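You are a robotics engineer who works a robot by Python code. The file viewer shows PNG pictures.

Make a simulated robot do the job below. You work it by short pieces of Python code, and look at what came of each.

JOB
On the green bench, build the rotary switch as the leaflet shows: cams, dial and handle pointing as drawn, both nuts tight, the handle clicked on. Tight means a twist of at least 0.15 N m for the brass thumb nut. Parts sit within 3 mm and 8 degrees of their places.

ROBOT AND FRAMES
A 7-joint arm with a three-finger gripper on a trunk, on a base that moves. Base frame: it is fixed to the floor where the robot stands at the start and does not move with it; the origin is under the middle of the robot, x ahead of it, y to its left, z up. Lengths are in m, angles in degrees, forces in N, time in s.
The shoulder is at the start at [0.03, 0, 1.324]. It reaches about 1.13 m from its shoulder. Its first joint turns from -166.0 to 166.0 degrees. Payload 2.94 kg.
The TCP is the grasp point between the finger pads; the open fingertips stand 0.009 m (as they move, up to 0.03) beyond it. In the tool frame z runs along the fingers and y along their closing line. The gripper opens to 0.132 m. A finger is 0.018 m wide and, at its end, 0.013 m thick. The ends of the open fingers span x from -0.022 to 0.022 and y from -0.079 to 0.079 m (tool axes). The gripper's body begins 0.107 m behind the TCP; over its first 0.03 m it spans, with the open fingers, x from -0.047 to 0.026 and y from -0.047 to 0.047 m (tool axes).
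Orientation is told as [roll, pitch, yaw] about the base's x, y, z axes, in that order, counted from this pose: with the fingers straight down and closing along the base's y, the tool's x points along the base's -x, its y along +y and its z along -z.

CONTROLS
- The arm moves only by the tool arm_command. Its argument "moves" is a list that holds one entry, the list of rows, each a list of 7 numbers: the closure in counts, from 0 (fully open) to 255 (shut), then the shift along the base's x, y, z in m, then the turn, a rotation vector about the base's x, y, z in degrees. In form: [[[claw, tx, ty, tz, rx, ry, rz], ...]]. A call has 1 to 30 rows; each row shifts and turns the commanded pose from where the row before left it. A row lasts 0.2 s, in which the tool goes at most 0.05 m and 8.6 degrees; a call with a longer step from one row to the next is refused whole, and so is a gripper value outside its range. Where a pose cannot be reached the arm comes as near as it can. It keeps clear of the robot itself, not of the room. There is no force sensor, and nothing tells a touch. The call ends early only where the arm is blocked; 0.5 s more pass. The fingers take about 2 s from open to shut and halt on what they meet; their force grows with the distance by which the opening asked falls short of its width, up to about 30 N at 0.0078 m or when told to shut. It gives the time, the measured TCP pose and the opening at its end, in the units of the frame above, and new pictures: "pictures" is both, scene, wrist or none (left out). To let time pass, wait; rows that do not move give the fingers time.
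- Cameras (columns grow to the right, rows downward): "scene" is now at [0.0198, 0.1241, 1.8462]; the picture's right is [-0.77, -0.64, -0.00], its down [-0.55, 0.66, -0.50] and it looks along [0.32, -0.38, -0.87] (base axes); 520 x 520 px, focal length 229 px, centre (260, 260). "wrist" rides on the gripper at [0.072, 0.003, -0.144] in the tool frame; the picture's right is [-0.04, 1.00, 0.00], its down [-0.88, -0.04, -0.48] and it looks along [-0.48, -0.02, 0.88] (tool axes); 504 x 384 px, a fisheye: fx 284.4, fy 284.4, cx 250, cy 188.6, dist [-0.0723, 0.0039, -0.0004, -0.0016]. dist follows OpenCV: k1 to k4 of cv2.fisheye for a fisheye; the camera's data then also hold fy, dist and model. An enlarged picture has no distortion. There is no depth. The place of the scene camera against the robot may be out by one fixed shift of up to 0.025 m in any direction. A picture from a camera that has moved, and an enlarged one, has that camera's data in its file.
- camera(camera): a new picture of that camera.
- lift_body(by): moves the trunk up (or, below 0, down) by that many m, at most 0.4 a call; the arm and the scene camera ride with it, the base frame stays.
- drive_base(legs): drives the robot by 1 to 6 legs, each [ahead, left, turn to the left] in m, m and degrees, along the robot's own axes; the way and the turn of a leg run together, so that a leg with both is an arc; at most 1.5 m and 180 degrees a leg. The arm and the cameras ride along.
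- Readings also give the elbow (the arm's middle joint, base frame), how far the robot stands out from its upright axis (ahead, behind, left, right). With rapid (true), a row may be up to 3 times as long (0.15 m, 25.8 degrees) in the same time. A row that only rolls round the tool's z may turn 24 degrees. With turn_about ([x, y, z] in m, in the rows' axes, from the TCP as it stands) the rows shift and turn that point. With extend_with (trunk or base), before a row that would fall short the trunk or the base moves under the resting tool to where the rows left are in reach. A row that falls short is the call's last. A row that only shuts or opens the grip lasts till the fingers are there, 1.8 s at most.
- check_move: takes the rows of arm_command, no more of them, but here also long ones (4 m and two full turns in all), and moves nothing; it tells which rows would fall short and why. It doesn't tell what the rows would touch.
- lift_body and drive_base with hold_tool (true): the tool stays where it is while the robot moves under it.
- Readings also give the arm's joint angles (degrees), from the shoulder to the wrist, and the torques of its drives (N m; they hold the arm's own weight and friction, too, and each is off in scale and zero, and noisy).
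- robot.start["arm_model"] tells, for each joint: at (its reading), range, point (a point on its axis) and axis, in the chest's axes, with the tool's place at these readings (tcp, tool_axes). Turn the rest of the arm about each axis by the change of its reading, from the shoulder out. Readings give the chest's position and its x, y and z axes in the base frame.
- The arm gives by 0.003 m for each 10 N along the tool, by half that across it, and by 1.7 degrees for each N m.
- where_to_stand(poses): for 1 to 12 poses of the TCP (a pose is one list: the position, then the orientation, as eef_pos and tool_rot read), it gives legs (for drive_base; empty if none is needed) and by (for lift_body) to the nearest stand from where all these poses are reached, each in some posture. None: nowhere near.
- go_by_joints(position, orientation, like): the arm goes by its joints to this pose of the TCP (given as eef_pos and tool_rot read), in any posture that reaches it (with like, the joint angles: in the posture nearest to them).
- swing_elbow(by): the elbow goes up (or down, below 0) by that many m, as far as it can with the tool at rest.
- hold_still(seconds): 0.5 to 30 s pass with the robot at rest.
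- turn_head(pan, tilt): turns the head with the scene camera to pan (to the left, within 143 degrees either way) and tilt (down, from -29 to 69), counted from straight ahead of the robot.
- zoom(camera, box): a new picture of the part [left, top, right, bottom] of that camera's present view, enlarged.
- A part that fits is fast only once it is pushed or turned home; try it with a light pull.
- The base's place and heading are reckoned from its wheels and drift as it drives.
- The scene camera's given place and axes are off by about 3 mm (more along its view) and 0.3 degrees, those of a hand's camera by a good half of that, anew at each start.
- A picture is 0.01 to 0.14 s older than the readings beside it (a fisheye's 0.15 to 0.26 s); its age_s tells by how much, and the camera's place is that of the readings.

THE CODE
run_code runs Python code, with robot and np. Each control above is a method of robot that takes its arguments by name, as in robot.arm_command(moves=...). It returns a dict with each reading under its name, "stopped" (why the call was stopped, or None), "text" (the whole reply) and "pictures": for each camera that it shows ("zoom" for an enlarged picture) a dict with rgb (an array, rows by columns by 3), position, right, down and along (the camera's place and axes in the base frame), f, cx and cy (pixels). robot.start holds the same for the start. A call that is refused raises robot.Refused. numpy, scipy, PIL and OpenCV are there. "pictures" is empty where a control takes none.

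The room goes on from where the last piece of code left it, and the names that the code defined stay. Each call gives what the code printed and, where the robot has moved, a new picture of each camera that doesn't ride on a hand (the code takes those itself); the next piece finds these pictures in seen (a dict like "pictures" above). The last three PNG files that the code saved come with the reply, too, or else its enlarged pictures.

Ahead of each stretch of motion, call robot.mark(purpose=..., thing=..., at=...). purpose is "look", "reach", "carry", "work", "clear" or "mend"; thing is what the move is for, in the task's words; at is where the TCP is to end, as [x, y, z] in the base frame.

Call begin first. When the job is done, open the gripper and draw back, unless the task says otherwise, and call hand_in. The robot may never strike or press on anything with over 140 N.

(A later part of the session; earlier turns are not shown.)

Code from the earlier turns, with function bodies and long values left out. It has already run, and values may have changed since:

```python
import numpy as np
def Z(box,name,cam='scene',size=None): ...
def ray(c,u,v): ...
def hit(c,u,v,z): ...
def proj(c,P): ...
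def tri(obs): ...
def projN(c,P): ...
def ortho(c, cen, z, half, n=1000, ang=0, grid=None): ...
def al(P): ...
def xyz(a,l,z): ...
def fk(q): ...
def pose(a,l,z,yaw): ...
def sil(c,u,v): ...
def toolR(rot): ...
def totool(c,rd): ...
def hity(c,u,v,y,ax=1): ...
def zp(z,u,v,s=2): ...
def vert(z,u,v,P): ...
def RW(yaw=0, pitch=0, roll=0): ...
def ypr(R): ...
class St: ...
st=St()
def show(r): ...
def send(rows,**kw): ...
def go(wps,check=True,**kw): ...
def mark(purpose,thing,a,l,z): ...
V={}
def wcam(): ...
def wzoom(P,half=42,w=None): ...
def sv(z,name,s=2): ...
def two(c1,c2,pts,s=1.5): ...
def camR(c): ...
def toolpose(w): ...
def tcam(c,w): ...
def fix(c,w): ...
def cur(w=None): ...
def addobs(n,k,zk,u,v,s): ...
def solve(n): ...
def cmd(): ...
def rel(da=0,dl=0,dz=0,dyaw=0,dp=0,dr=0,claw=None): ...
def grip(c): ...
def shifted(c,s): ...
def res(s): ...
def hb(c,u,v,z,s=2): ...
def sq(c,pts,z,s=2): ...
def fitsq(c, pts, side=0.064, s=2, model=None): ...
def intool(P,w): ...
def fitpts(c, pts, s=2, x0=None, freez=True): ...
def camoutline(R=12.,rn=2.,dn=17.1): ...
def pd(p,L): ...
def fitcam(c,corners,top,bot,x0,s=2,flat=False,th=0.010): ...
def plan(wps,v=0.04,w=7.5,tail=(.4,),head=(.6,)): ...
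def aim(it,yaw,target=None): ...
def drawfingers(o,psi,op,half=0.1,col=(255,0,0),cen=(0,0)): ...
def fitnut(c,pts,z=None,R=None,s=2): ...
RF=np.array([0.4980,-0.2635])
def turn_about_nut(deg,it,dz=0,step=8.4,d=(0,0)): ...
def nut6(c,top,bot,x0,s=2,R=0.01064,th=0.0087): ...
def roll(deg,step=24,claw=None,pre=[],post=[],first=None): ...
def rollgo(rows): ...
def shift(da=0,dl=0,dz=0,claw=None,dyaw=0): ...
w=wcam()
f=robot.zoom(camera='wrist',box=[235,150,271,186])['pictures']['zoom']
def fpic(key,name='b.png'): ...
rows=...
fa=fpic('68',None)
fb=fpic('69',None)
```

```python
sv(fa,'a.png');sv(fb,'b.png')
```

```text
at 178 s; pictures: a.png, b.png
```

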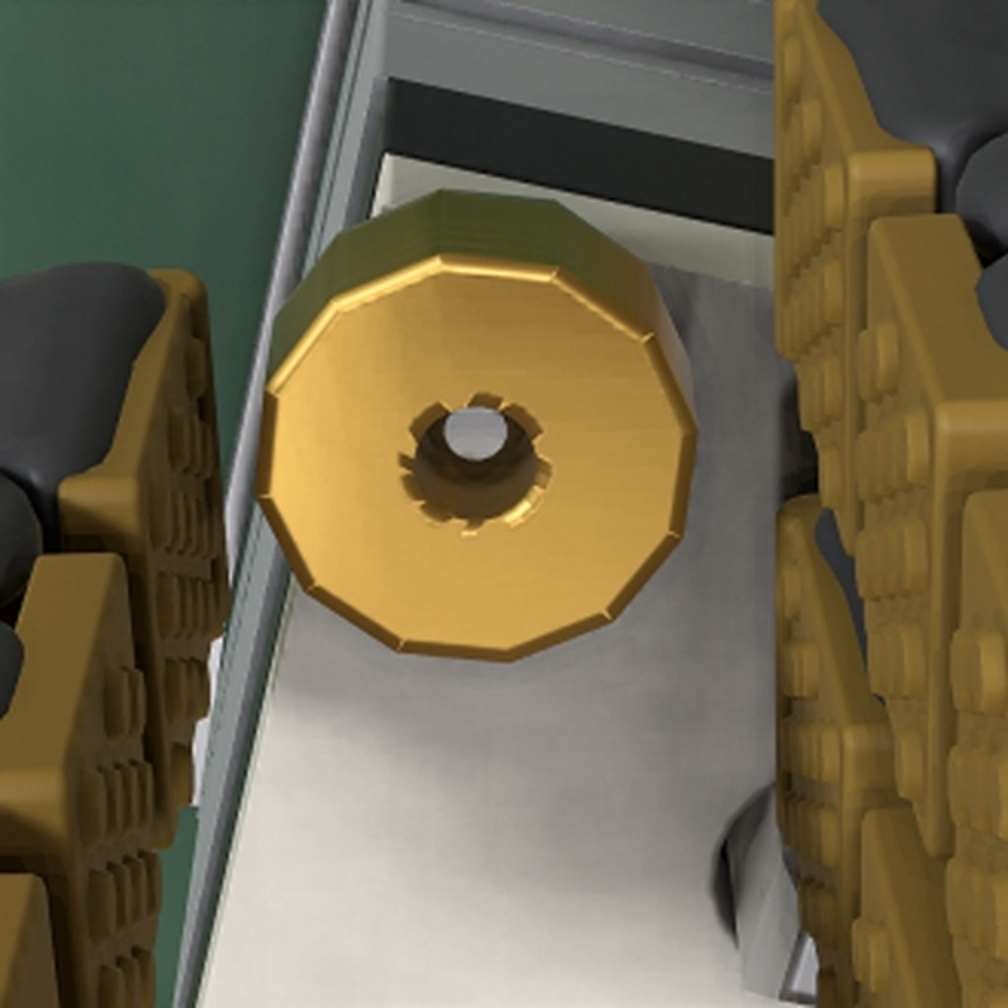

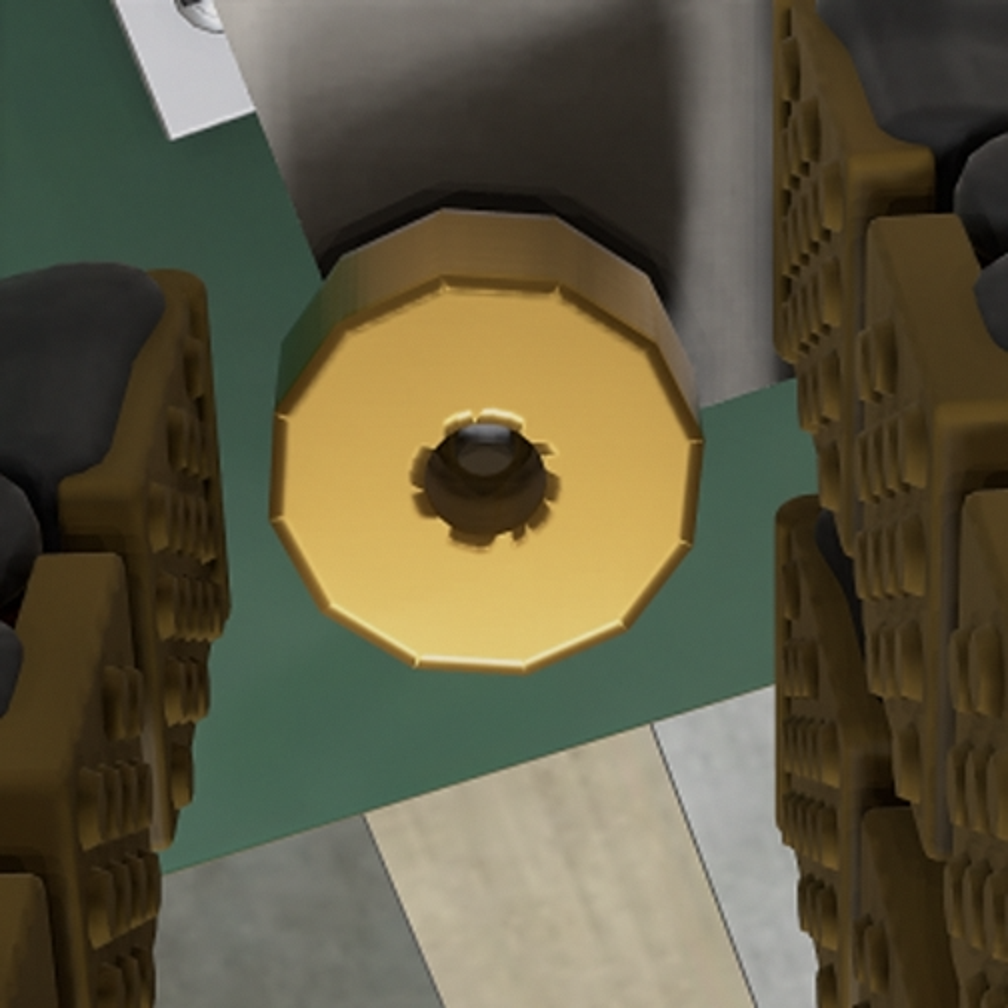

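```python
rows=[shift(-0.0006,0.0002,0,claw=203,dyaw=-7.5),[225,0,0,0,0,0,0]]+roll(-232.5,claw=225)
rollgo(rows);fa=fpic('70','a.png')
def stroke(deg=240,g=225,o=203):
    return rollgo([[o,0,0,0,0,0,0]]+roll(deg,claw=o)+[[g,0,0,0,0,0,0]]+roll(-deg,claw=g))
stroke();fb=fpic('71','b.png')
```

```text
t 181.8 meas [ 498.3 -263.8  945. ] [-75.   -0.   -0.2] cmd [ 497.5 -263.6  946.2] [-75.  -0.   0.] open 0.0195 stopped None
  q [-34.7, 12.2, 46.2, 114.8, 0.9, 6.7, 108.7] tq [1.16, -28.3, -10.71, -2.16, -0.14, -0.17, 0.3] chest z 1.3194
[ 497.30233303 -264.10995405  944.4999728 ] [-7.50231946e+01  3.80031725e-02 -1.44569836e-01]
t 187.8 meas [ 497.4 -262.8  944.2] [-75.   -0.1  -0.3] cmd [ 497.5 -263.6  946.2] [-75.  -0.   0.] open 0.0195 stopped None
  q [-34.6, 12.9, 46.0, 114.7, 2.0, 6.4, 107.6] tq [1.4, -27.97, -10.64, -2.64, 0.23, 0.06, 0.14] chest z 1.3214
[ 497.90292619 -263.0899186   944.22798311] [-75.05896892  -0.10389867  -0.24574931]
at 188 s; pictures: scene, a.png, b.png
```

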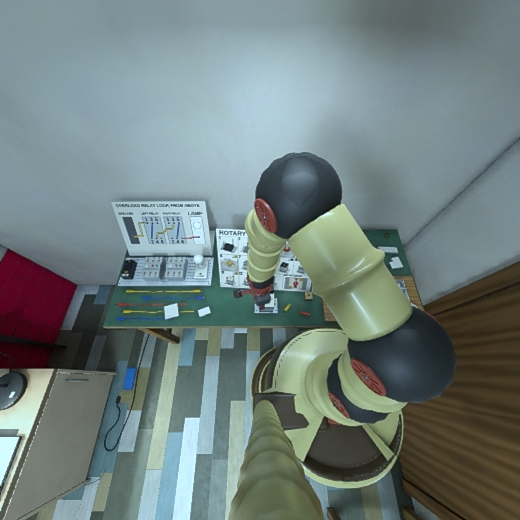

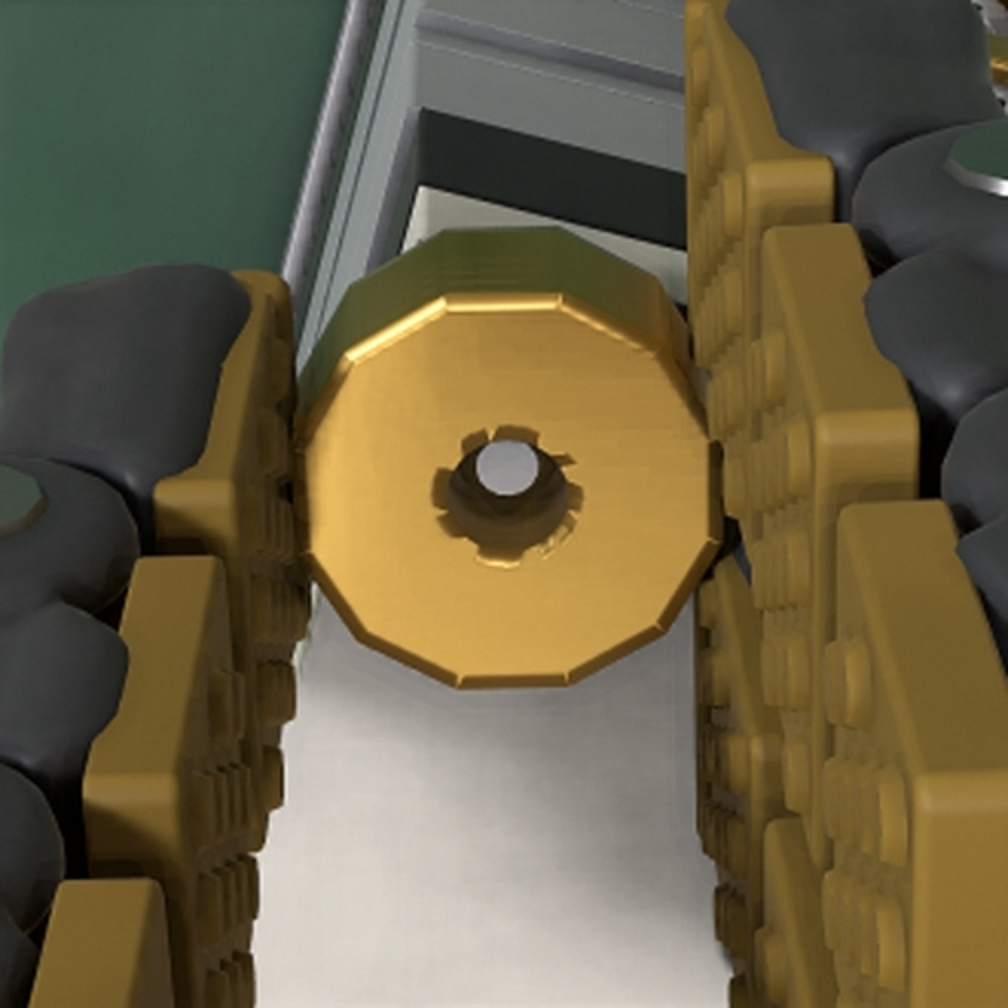

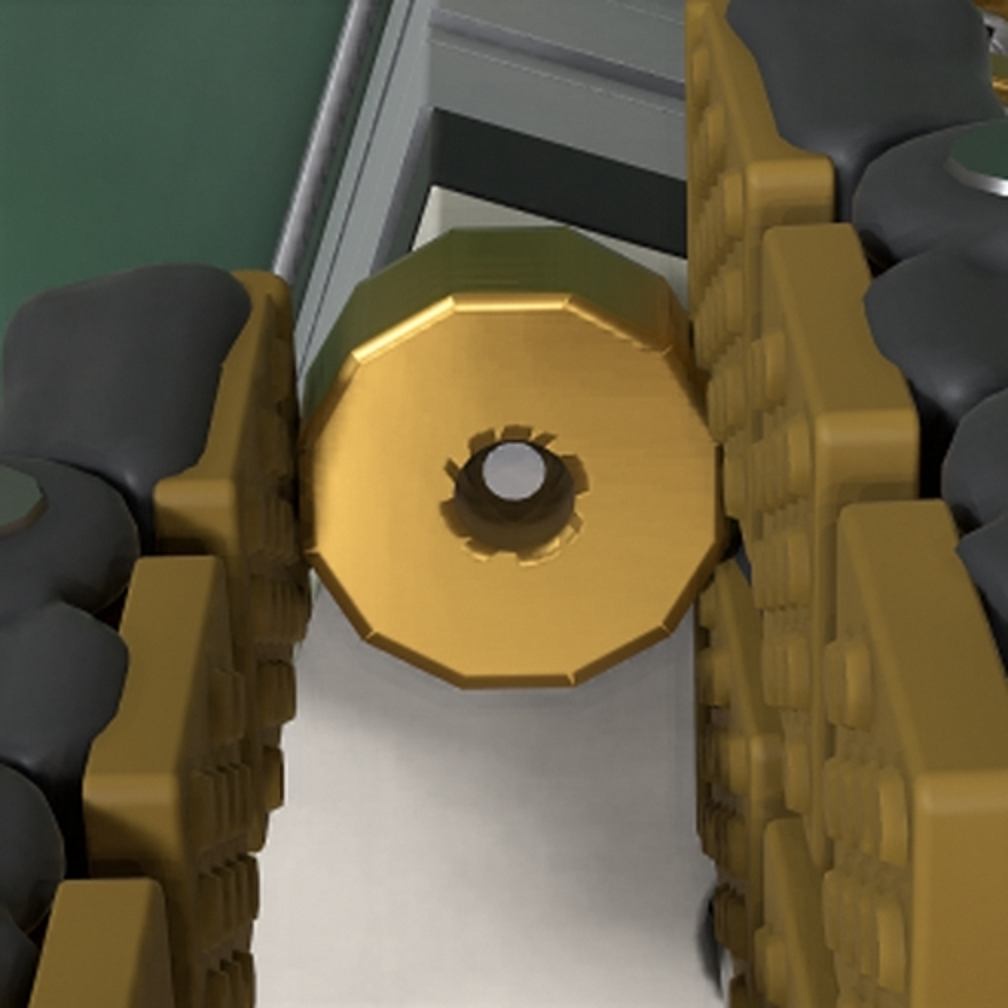

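```python
def ring(f):
    # angular brightness profile of the marks round the nut's bore
    im=f['rgb'].astype(float);r_,g_,b_=im[...,0],im[...,1],im[...,2]
    return im[190:310,195:315]
ims=[]
for k in range(3):
    if k==0: r=rollgo([[203,0,0,0,0,0,0],shift(0,0,0.0008,claw=203,dyaw=8)]+roll(232,claw=203)+[[225,0,0,0,0,0,0]]+roll(-240,claw=225))
    else: r=stroke()
    f=fpic('72_%d'%k,None);ims.append(f['rgb'][90:370,115:395])
    if r['joint torques'][6]>0.33: break
sv(np.hstack(ims),'a.png',1.8)
```

```text
t 194.5 meas [ 497.8 -262.4  946.8] [-74.3  -0.   -0.2] cmd [ 497.5 -263.6  947. ] [-75.  -0.   0.] open 0.0195 stopped None
  q [-34.7, 30.4, 18.1, 131.5, 95.6, 0.1, 13.2] tq [1.04, -33.32, -9.84, -3.51, 0.23, -0.55, 0.05] chest z 1.3194
[ 497.11351123 -265.1970957   945.99305363] [-7.42588976e+01  2.63995126e-02 -2.47823690e-01]
t 200.8 meas [ 498.2 -262.2  947. ] [-75.4  -0.1   0. ] cmd [ 497.5 -263.6  947. ] [-75.  -0.   0.] open 0.0195 stopped None
  q [-34.5, 29.7, 19.2, 130.9, 83.0, 0.2, 27.0] tq [2.35, -33.31, -8.37, -1.03, 0.24, -0.9, 0.16] chest z 1.3193
[ 498.08702648 -262.88745522  946.39040378] [-75.49780185  -0.20466839  -0.10431432]
t 207.0 meas [ 497.6 -262.3  946.3] [-75.3   0.2  -0.2] cmd [ 497.5 -263.6  947. ] [-75.  -0.   0.] open 0.0195 stopped None
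  q [-34.9, 30.7, 17.7, 131.6, 74.1, -0.1, 36.0] tq [1.83, -31.83, -9.78, -2.46, 0.27, -0.36, 0.09] chest z 1.3194
[ 497.9949296  -263.3053985   945.99935338] [-75.34014819   0.2760546   -0.08964182]
at 207 s; pictures: scene, a.png
```

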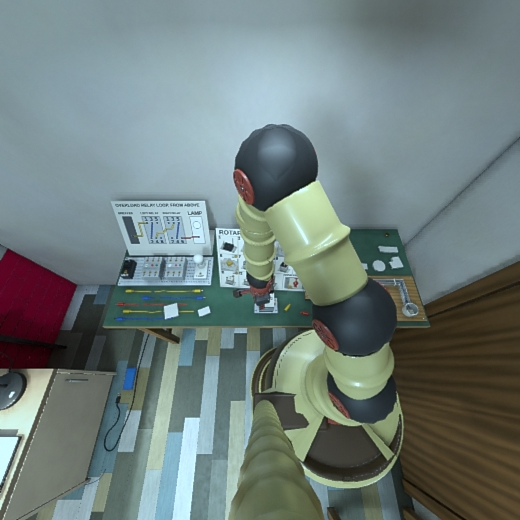

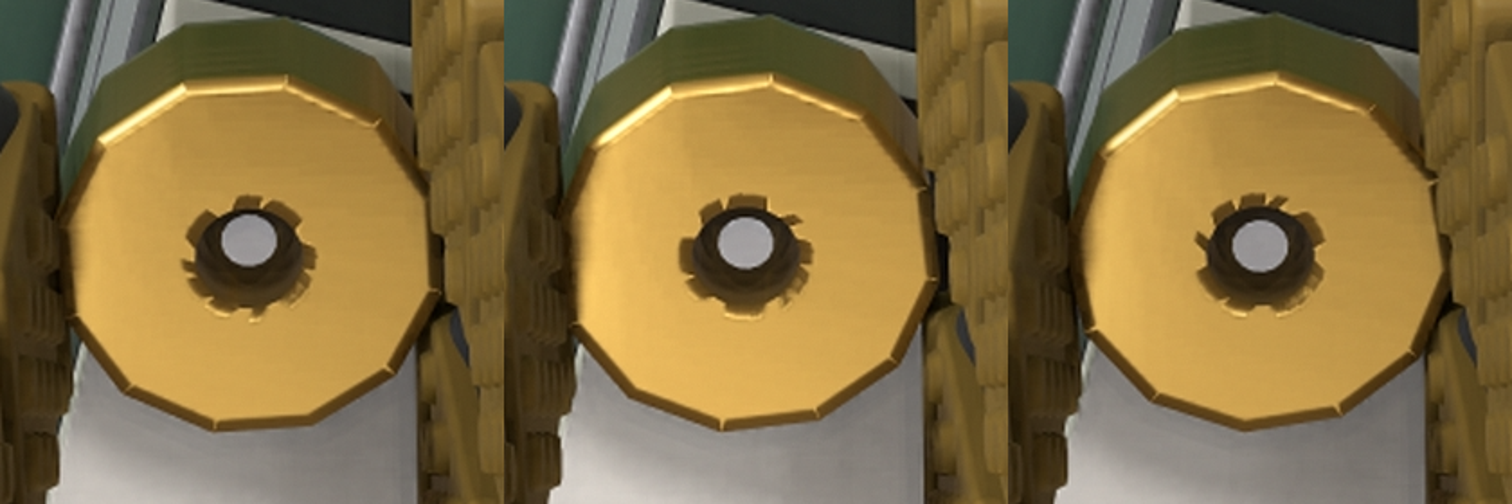

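```python
ims=[]
for k in range(3):
    r=stroke(222 if k==0 else 238)
    f=fpic('73_%d'%k,None);ims.append(f['rgb'][90:370,115:395])
    if r['joint torques'][6]>0.33: break
sv(np.hstack(ims),'a.png',1.8)
```

```text
t 213.1 meas [ 497.9 -262.1  946.9] [-75.3  -0.   -0.1] cmd [ 497.5 -263.6  947. ] [-75.  -0.   0.] open 0.0195 stopped None
  q [-34.6, 30.3, 18.1, 131.5, 66.7, 0.1, 43.2] tq [3.14, -32.16, -9.83, -2.32, 0.4, -0.71, 0.13] chest z 1.3189
[ 497.46265947 -264.35566949  946.96916963] [-75.26905225   0.09425116  -0.11354765]
t 219.2 meas [ 498.1 -264.6  948.4] [-75.3  -0.1  -0.1] cmd [ 497.5 -263.6  947. ] [-75.  -0.   0.] open 0.0154 stopped None
  q [-34.6, 30.6, 16.9, 132.3, 60.7, 0.2, 49.2] tq [1.25, -28.56, -8.74, -1.64, 0.2, -0.53, 0.1] chest z 1.3181
[ 497.14231154 -265.18311324  947.78376618] [-7.53923048e+01 -5.96190689e-02 -2.43504955e-01]
t 225.5 meas [ 499.1 -263.3  948.7] [-75.6  -0.3  -0.1] cmd [ 497.5 -263.6  947. ] [-75.  -0.   0.] open 0.0151 stopped None
  q [-34.4, 30.2, 16.9, 132.4, 49.3, 0.5, 60.6] tq [2.14, -27.51, -7.5, -0.37, 0.19, -0.7, 0.02] chest z 1.3149
[ 497.66474228 -262.75801043  948.14908959] [-75.58468838  -0.32621057  -0.25523379]
at 226 s; pictures: scene, a.png
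```

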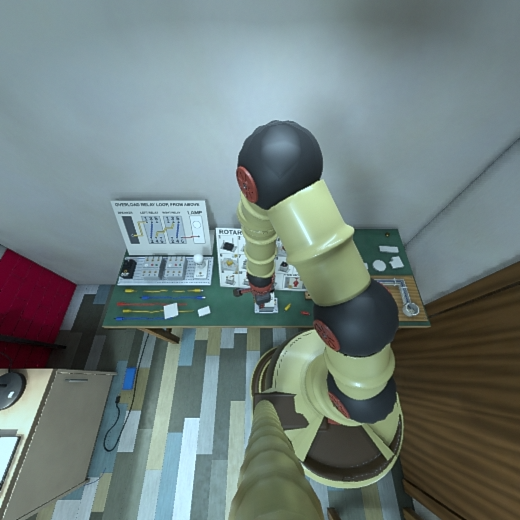

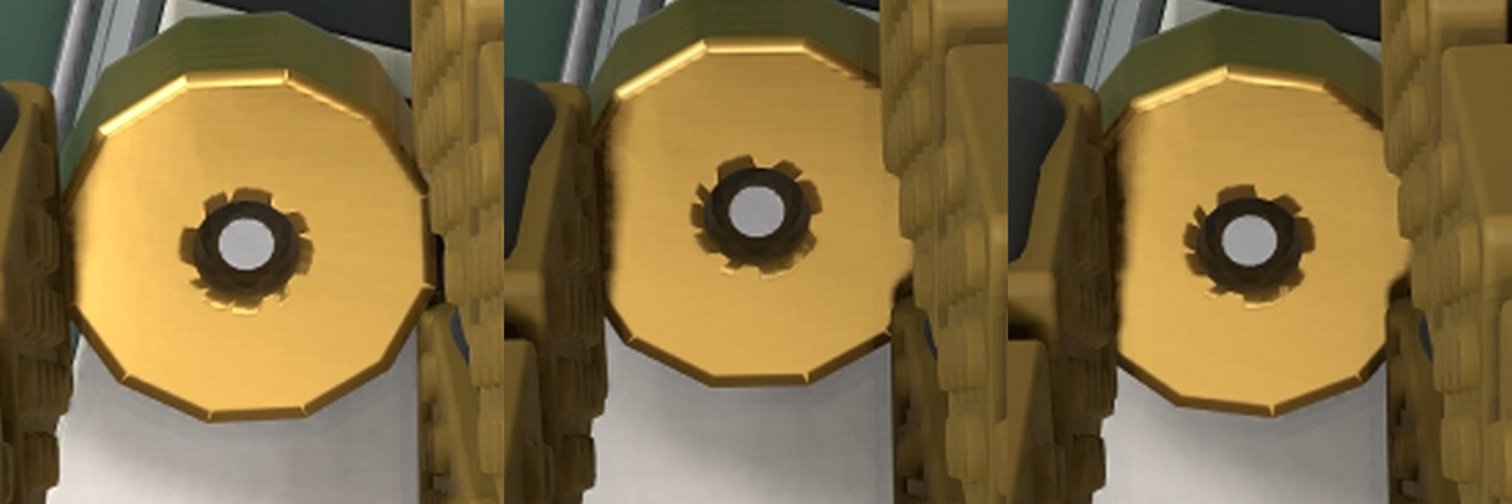

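```python
mark('mend','brass thumb nut',RF[0],RF[1],0.941)
rollgo([[203,0,0,0,0,0,0],shift(0,0,-0.003,claw=203,dyaw=8),shift(0,0,-0.0028,claw=203,dyaw=8)]+roll(200,claw=203)+roll(10,claw=203)+roll(4,claw=203))
f=fpic('74','a.png');w=V['74']['w'];V['74']['h']=wzoom((0.505,-0.27,0.915),half=70,w=w);sv(V['74']['h'],'b.png')
```

```text
t 229.1 meas [ 497.8 -264.5  943.1] [1.553e+02 0.000e+00 1.000e-01] cmd [ 497.5 -263.6  941.2] [155.  -0.   0.] open 0.0275 stopped None
  q [-34.8, 29.7, 19.3, 130.8, -65.2, 0.1, -55.4] tq [1.82, -28.48, -7.51, 1.2, 0.29, -0.4, 0.13] chest z 1.3164
[ 498.82796176 -263.04819962  942.21360265] [ 1.55142234e+02 -1.23022427e-02  1.99177540e-01]
at 229 s; pictures: scene, a.png, b.png
```

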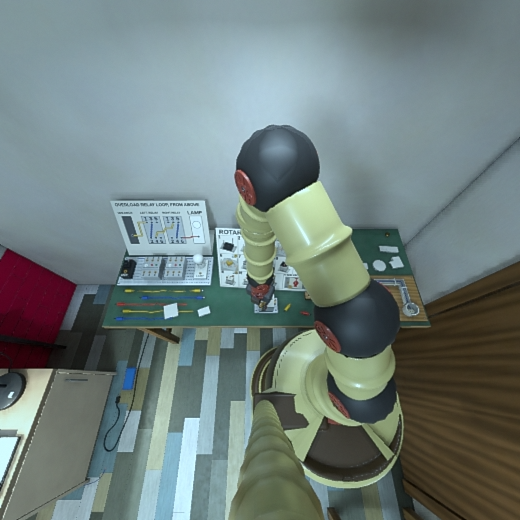

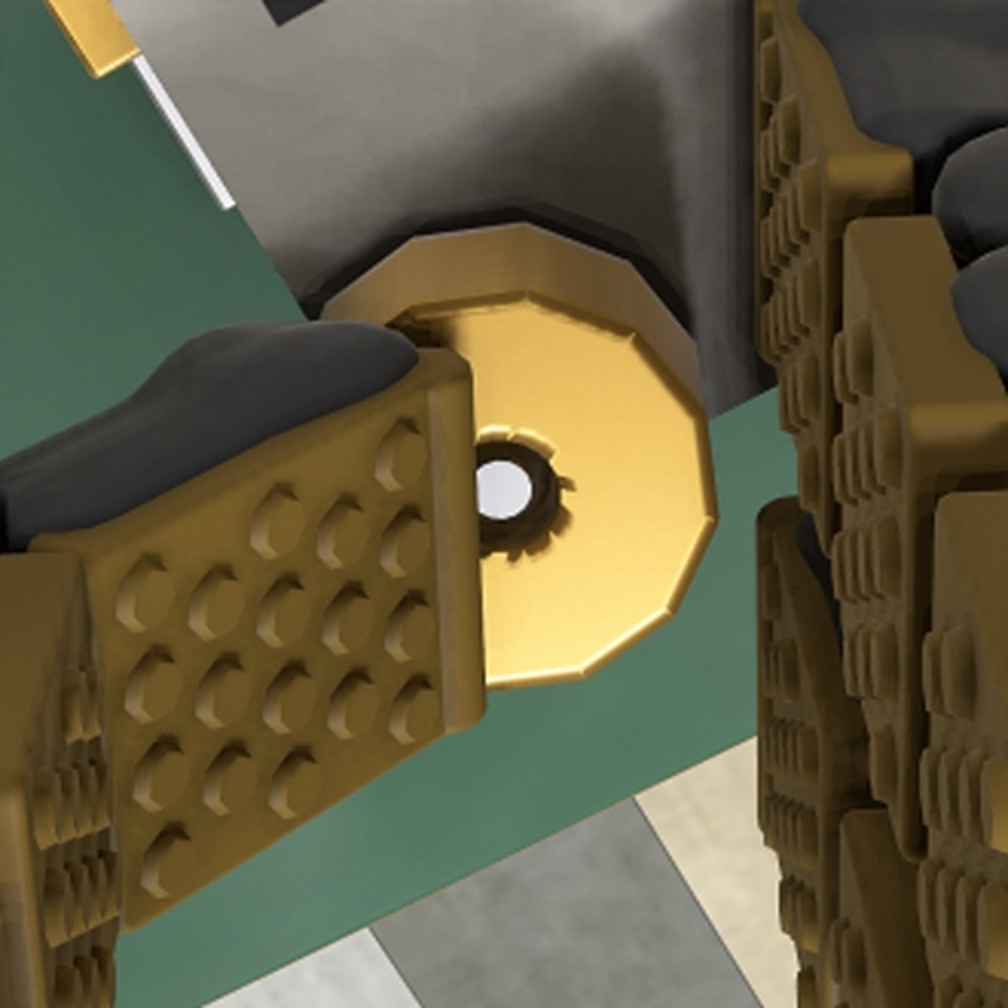

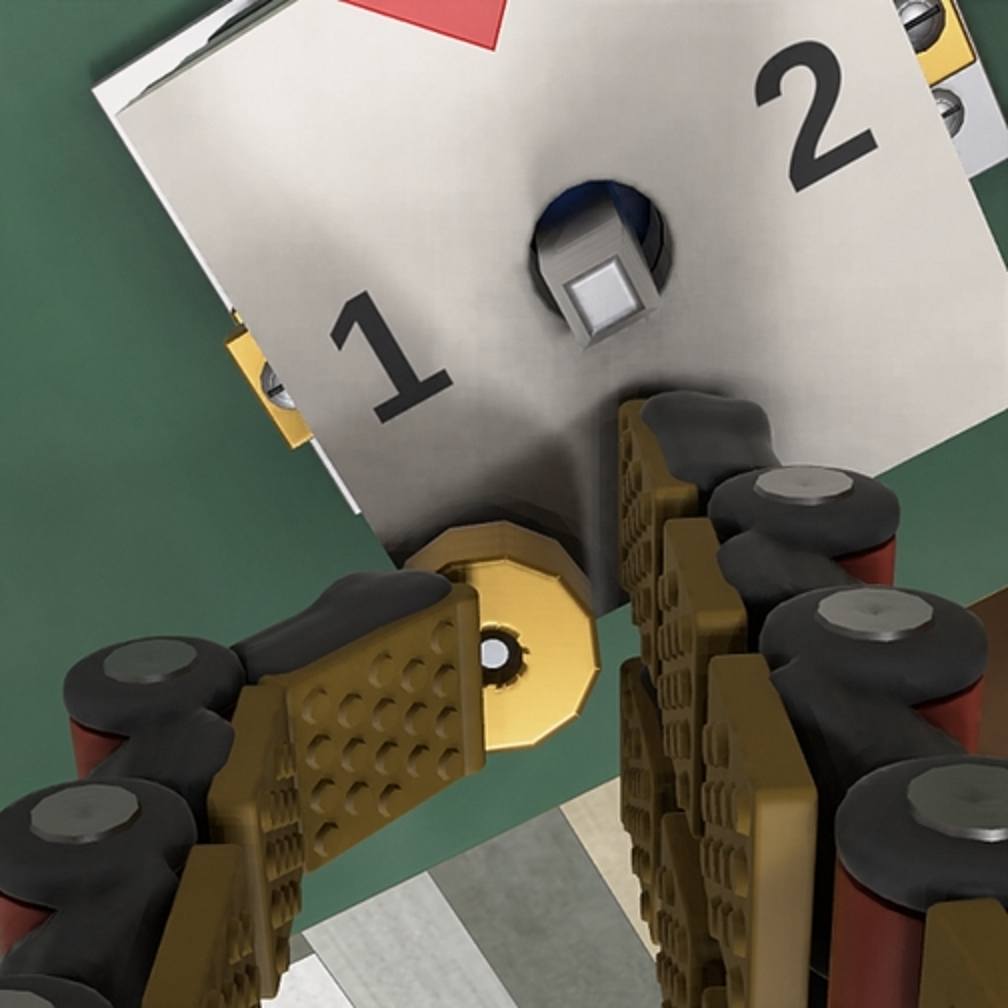

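```python
send([shift(0,0,0.005),shift(0,0,0.005),shift(0,0,0.001)])
f=fpic('75','a.png');w=V['75']['w'];V['75']['h']=wzoom((0.505,-0.27,0.915),half=70,w=w);sv(V['75']['h'],'b.png')
```

```text
t 230.0 meas [ 499.3 -264.4  951.5] [155.1  -0.    0.2] cmd [ 497.5 -263.6  952.2] [155.  -0.   0.] open 0.0267 stopped None
  q [-34.7, 33.0, 11.4, 135.5, -65.0, 0.1, -55.4] tq [0.75, -32.73, -8.61, -1.7, 0.28, -0.21, 0.11] chest z 1.3164
[ 499.12880695 -263.15064141  951.93602702] [1.55045589e+02 6.06550132e-03 2.13905107e-01]
at 230 s; pictures: scene, a.png, b.png
```

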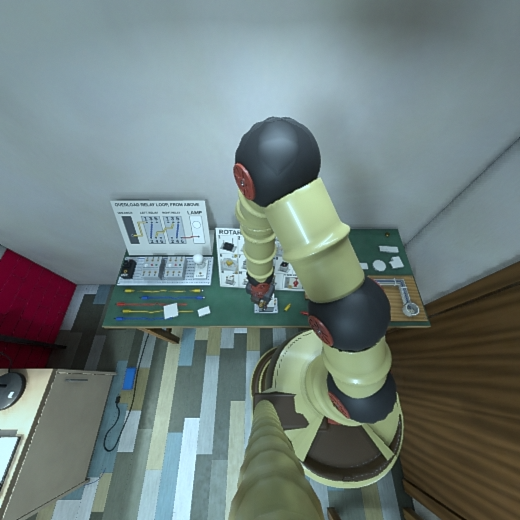

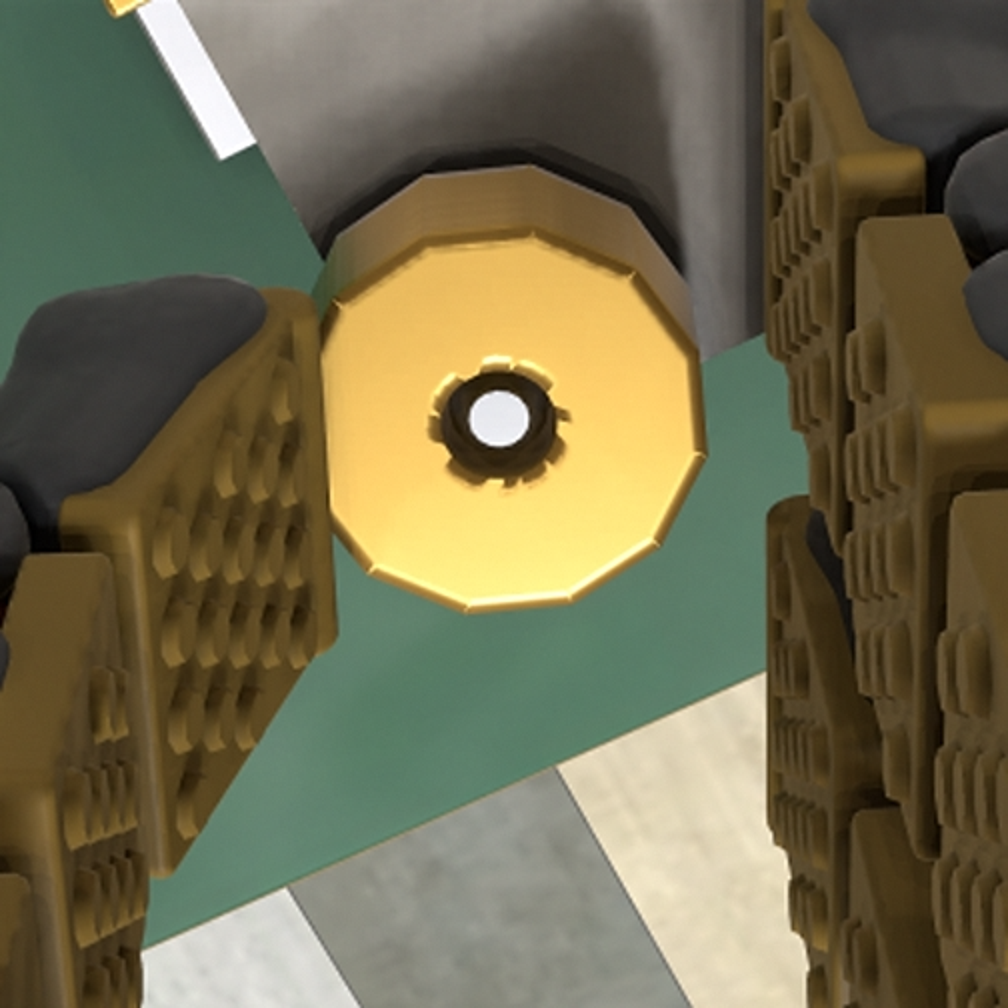

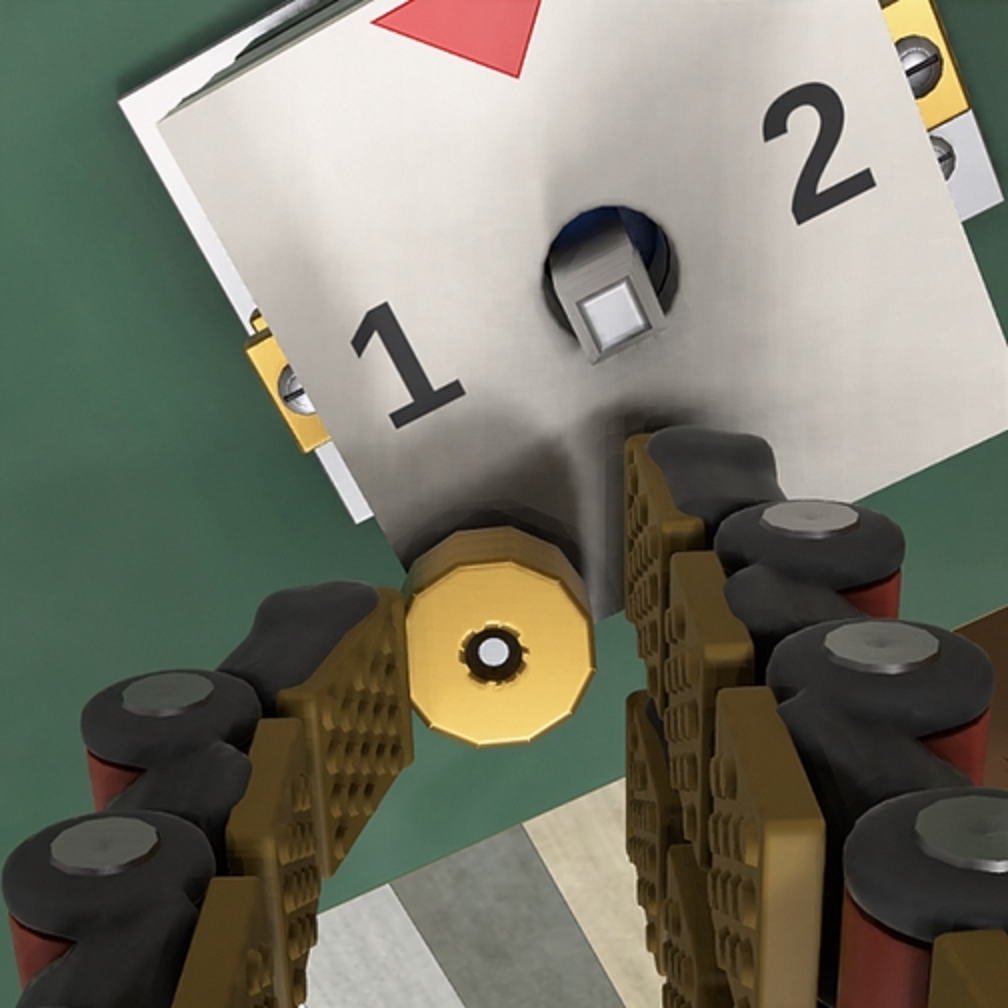

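```python
send([[195,0,0,0,0,0,0]])
f=fpic('76','a.png');w=V['76']['w'];V['76']['h']=wzoom((0.505,-0.27,0.915),half=70,w=w);sv(V['76']['h'],'b.png')
```

```text
t 231.4 meas [ 499.1 -264.   951.2] [1.551e+02 1.000e-01 3.000e-01] cmd [ 497.5 -263.6  952.2] [155.  -0.   0.] open 0.0308 stopped None
  q [-34.6, 33.3, 11.1, 135.6, -65.0, 0.0, -55.5] tq [1.52, -31.08, -8.32, -0.9, 0.21, -0.24, 0.0] chest z 1.3164
[ 498.21602497 -262.57711735  951.34469671] [1.54959311e+02 9.28926487e-02 2.41323095e-01]
at 231 s; pictures: scene, a.png, b.png
```

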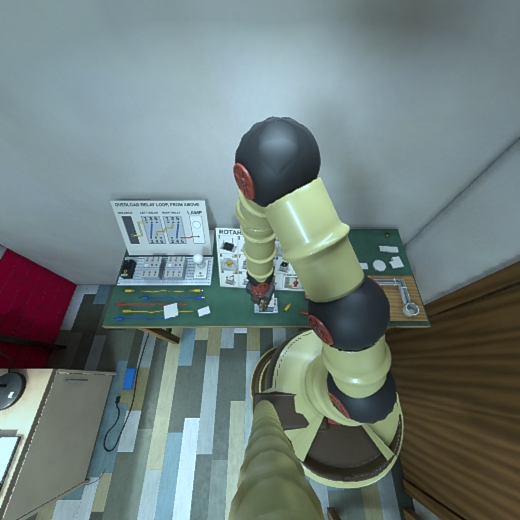

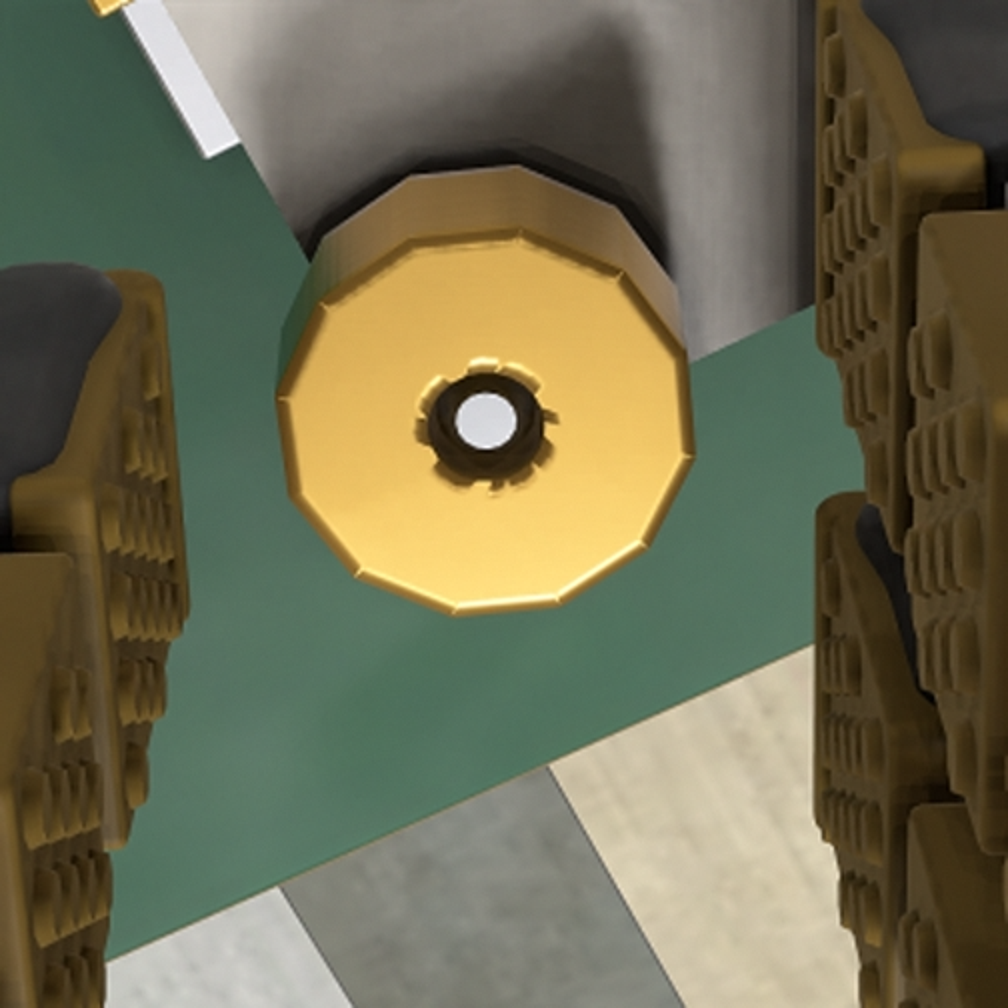

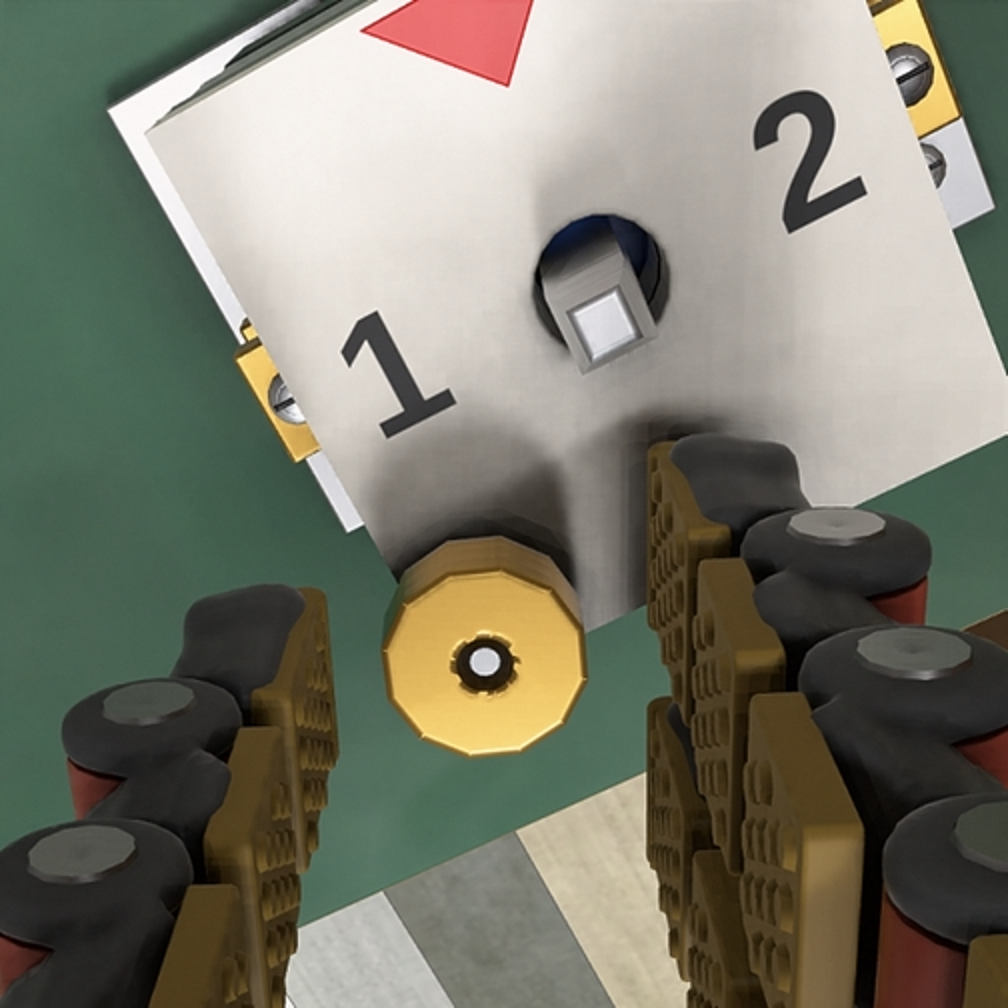

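```python
send([shift(-0.0002,0.0004,-0.004,dyaw=1.5),shift(-0.0001,0.0002,-0.004,dyaw=1),shift(0,0,-0.002),shift(0,0,-0.001)]);st.yaw+=2.5
f=fpic('77','a.png')
```

```text
t 232.4 meas [ 497.6 -264.8  940.9] [ 1.577e+02  1.000e-01 -2.000e-01] cmd [ 497.2 -263.   941.2] [157.5  -0.    0. ] open 0.0308 stopped None
  q [-34.7, 27.4, 23.7, 128.6, -66.2, -0.1, -56.8] tq [1.56, -30.39, -9.12, -2.03, 0.26, -0.33, 0.03] chest z 1.3164
[ 497.15166566 -263.66207192  940.41660919] [ 1.57549655e+02 -1.08366911e-01 -1.70422689e-01]
at 232 s; pictures: scene, a.png
```

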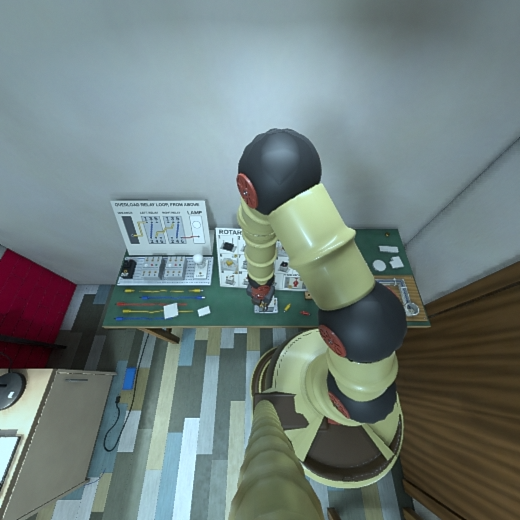

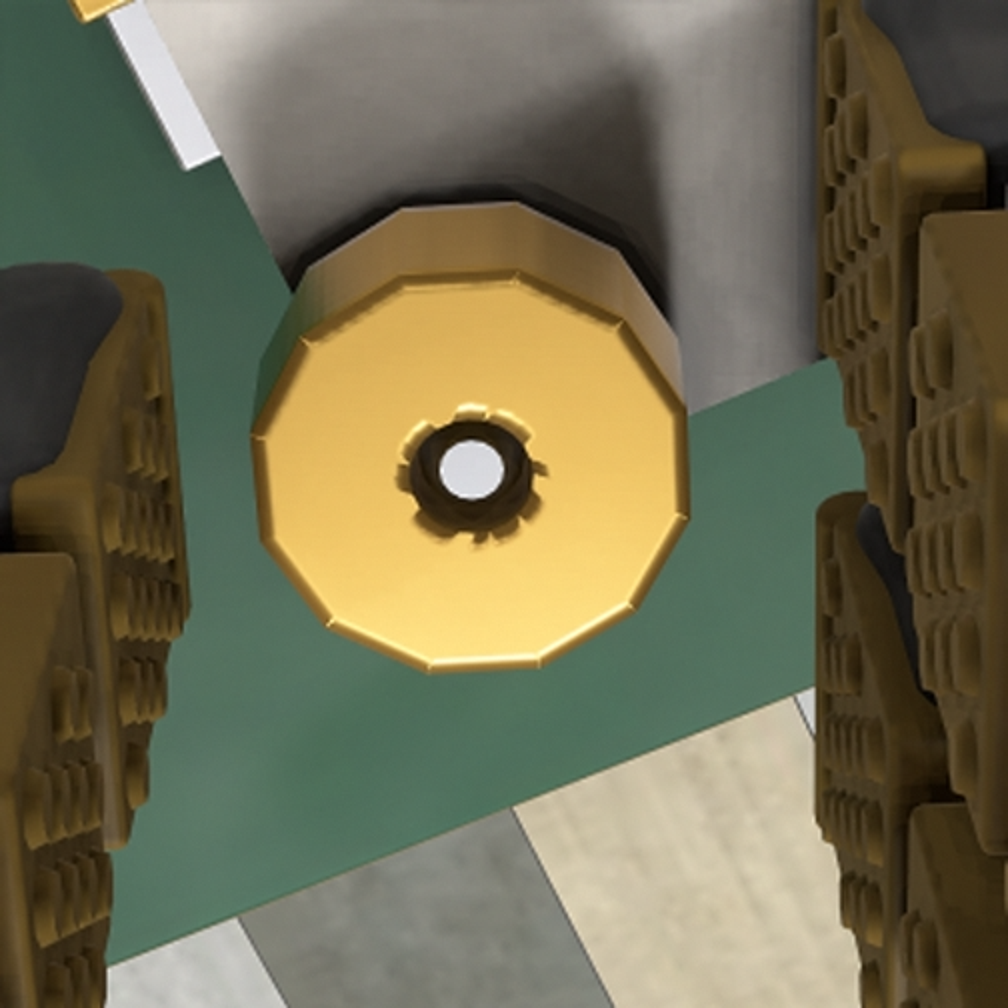

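```python
print(cmd(), st.yaw, st.claw)
print(st.rd['text'] if 'text' in st.rd else st.rd.keys())
fpic('86','p86.png')
```

```text
[  0.49717372  -0.26301691   0.9412     157.5         -0.
   0.        ] 157.5000000000001 195
clock: 232.4
eef_pos: [0.3531, -0.4394, 0.9409]
tool_rot: [-0.2, -0.1, 134.5]
opening: 0.0308
joint angles: [-34.7, 27.4, 23.7, 128.6, -66.2, -0.1, -56.8]
joint torques: [1.56, -30.39, -9.12, -2.03, 0.26, -0.33, 0.03]
elbow: [0.3053, -0.4493, 1.6245]
joints allow a turn about the tool's z of: [360.0, -210.0]
trunk travel left (down, up): [-0.381, 0.159]
robot x, y, heading: [-0.0225, -0.4994, -23.3]
stands out: [0.411, 0.286, 0.276, 0.27]
chest position: [-0.0152, -0.4956, 1.3164]
chest axes: [[0.9187, -0.3949, -0.0033], [0.3949, 0.9187, -0.0028], [0.0041, 0.0013, 1.0]]
head pan, tilt: [0.0, 62.0]
[ 497.15166566 -263.66207192  940.41660919] [ 1.57549655e+02 -1.08366911e-01 -1.70422689e-01]
at 232 s; pictures: p86.png
```

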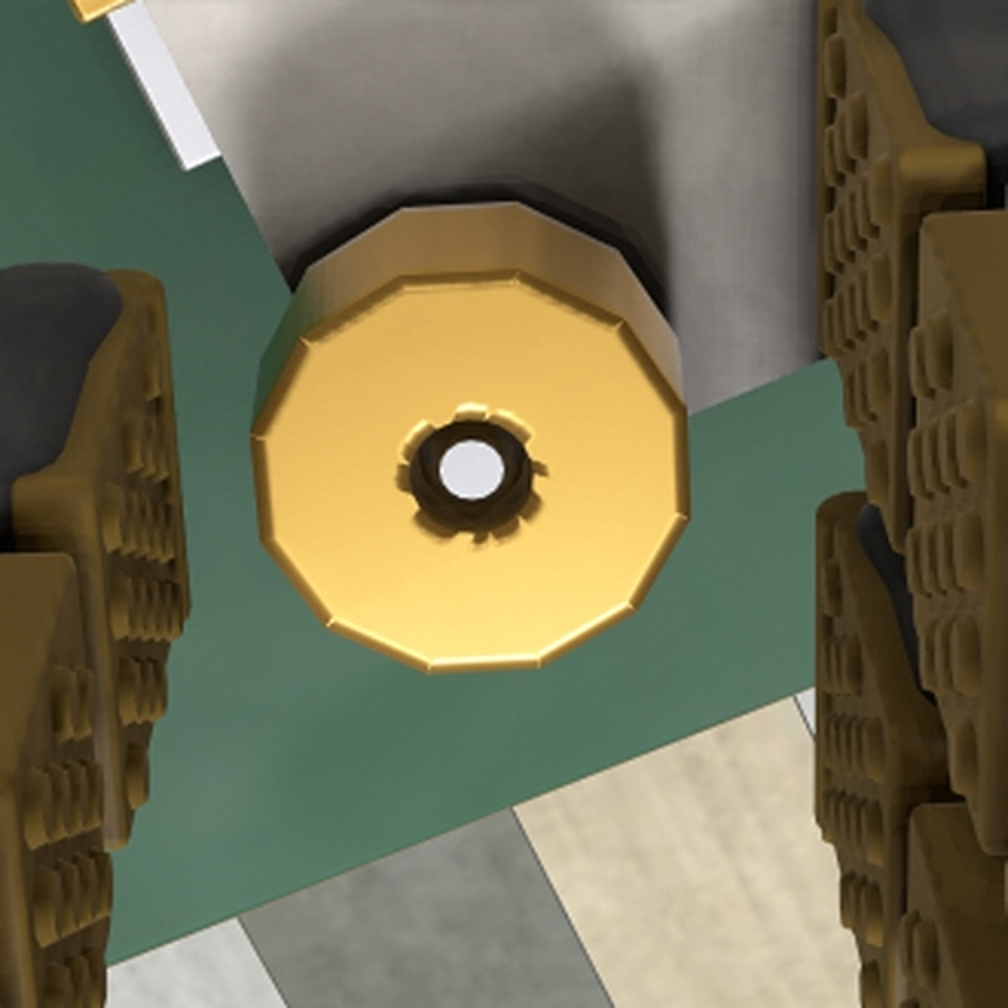

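```python
mark('work','brass thumb nut (front left): screw down tight',0.4978,-0.2622,0.941)
rollgo([shift(0.0005,0.0009,0,claw=203),[228,0,0,0,0,0,0]]+roll(-232.5,claw=228))
print(st.rd['joint_torques'] if 'joint_torques' in st.rd else st.rd.keys())
print(cmd(),st.yaw)
f=fpic('87','p87.png')
```

```text
t 236.4 meas [ 497.7 -263.1  940. ] [-75.1   0.1  -0.4] cmd [ 497.7 -262.1  941.2] [-75.  -0.   0.] open 0.0195 stopped None
  q [-35.0, 30.2, 19.5, 130.5, 51.0, -0.2, 59.1] tq [0.46, -31.45, -8.86, -1.02, 0.15, 0.11, 0.01] chest z 1.3164
dict_keys(['stopped', 'text', 'clock', 'eef_pos', 'tool_rot', 'opening', 'joint angles', 'joint torques', 'elbow', "joints allow a turn about the tool's z of", 'trunk travel left (down, up)', 'robot x, y, heading', 'stands out', 'chest position', 'chest axes', 'head pan, tilt', 'pictures'])
[  0.49767372  -0.26211691   0.9412     -75.          -0.
   0.        ] -74.99999999999989
[ 497.99421941 -264.78776754  938.75996828] [-75.15989256   0.31169918  -0.28867803]
at 236 s; pictures: scene, p87.png
```

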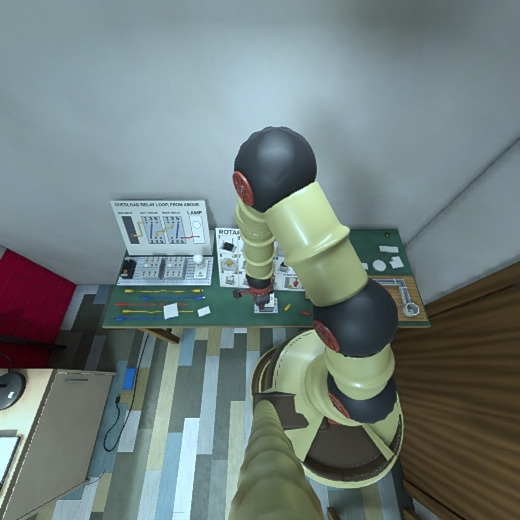

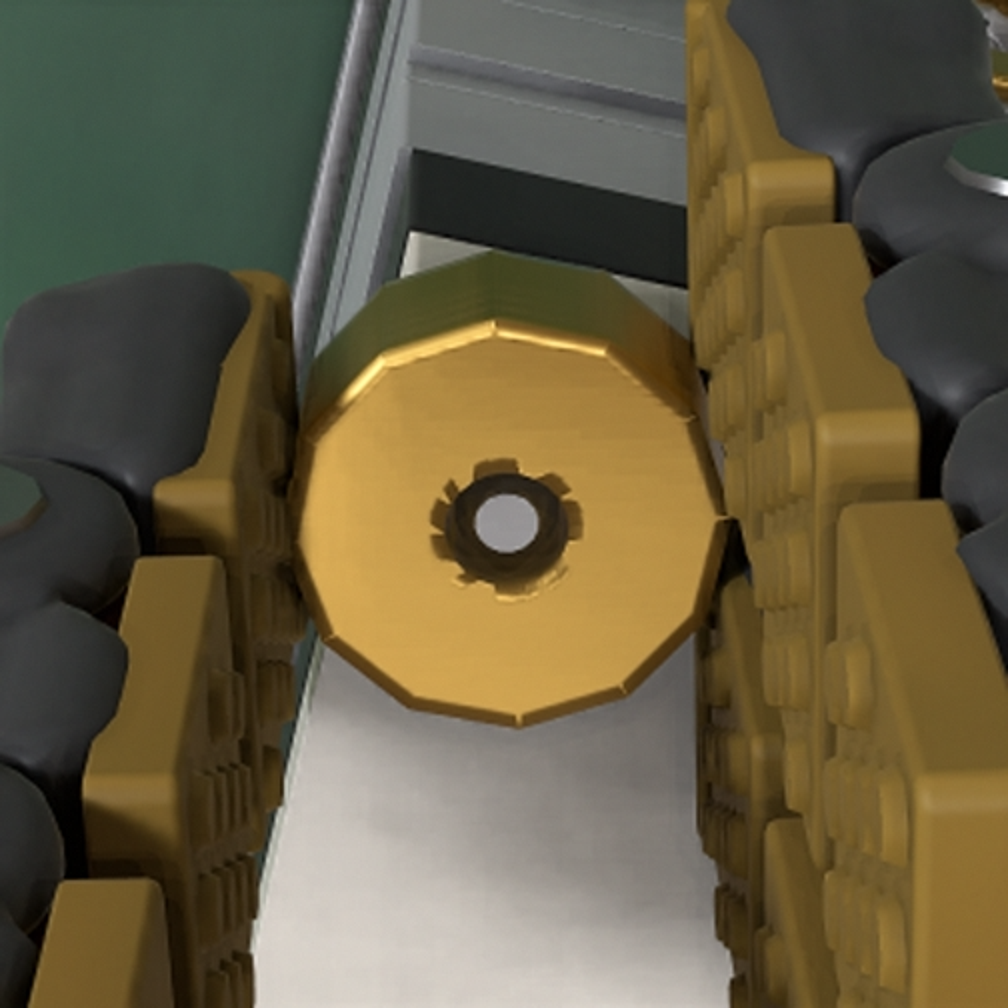

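```python
stroke(240,g=235)
f=fpic('88','p88.png')
```

```text
t 243.4 meas [ 497.1 -263.3  938.6] [-75.3  -0.3  -0.3] cmd [ 497.7 -262.1  941.2] [-75.  -0.   0.] open 0.0195 stopped None
  q [-34.5, 28.2, 22.8, 128.6, 53.4, 0.5, 56.2] tq [1.54, -35.35, -11.27, -3.85, 0.23, -0.7, 0.16] chest z 1.3163
[ 497.21924784 -263.14423111  939.05210329] [-75.18408484  -0.32770891  -0.3167306 ]
at 243 s; pictures: scene, p88.png
```

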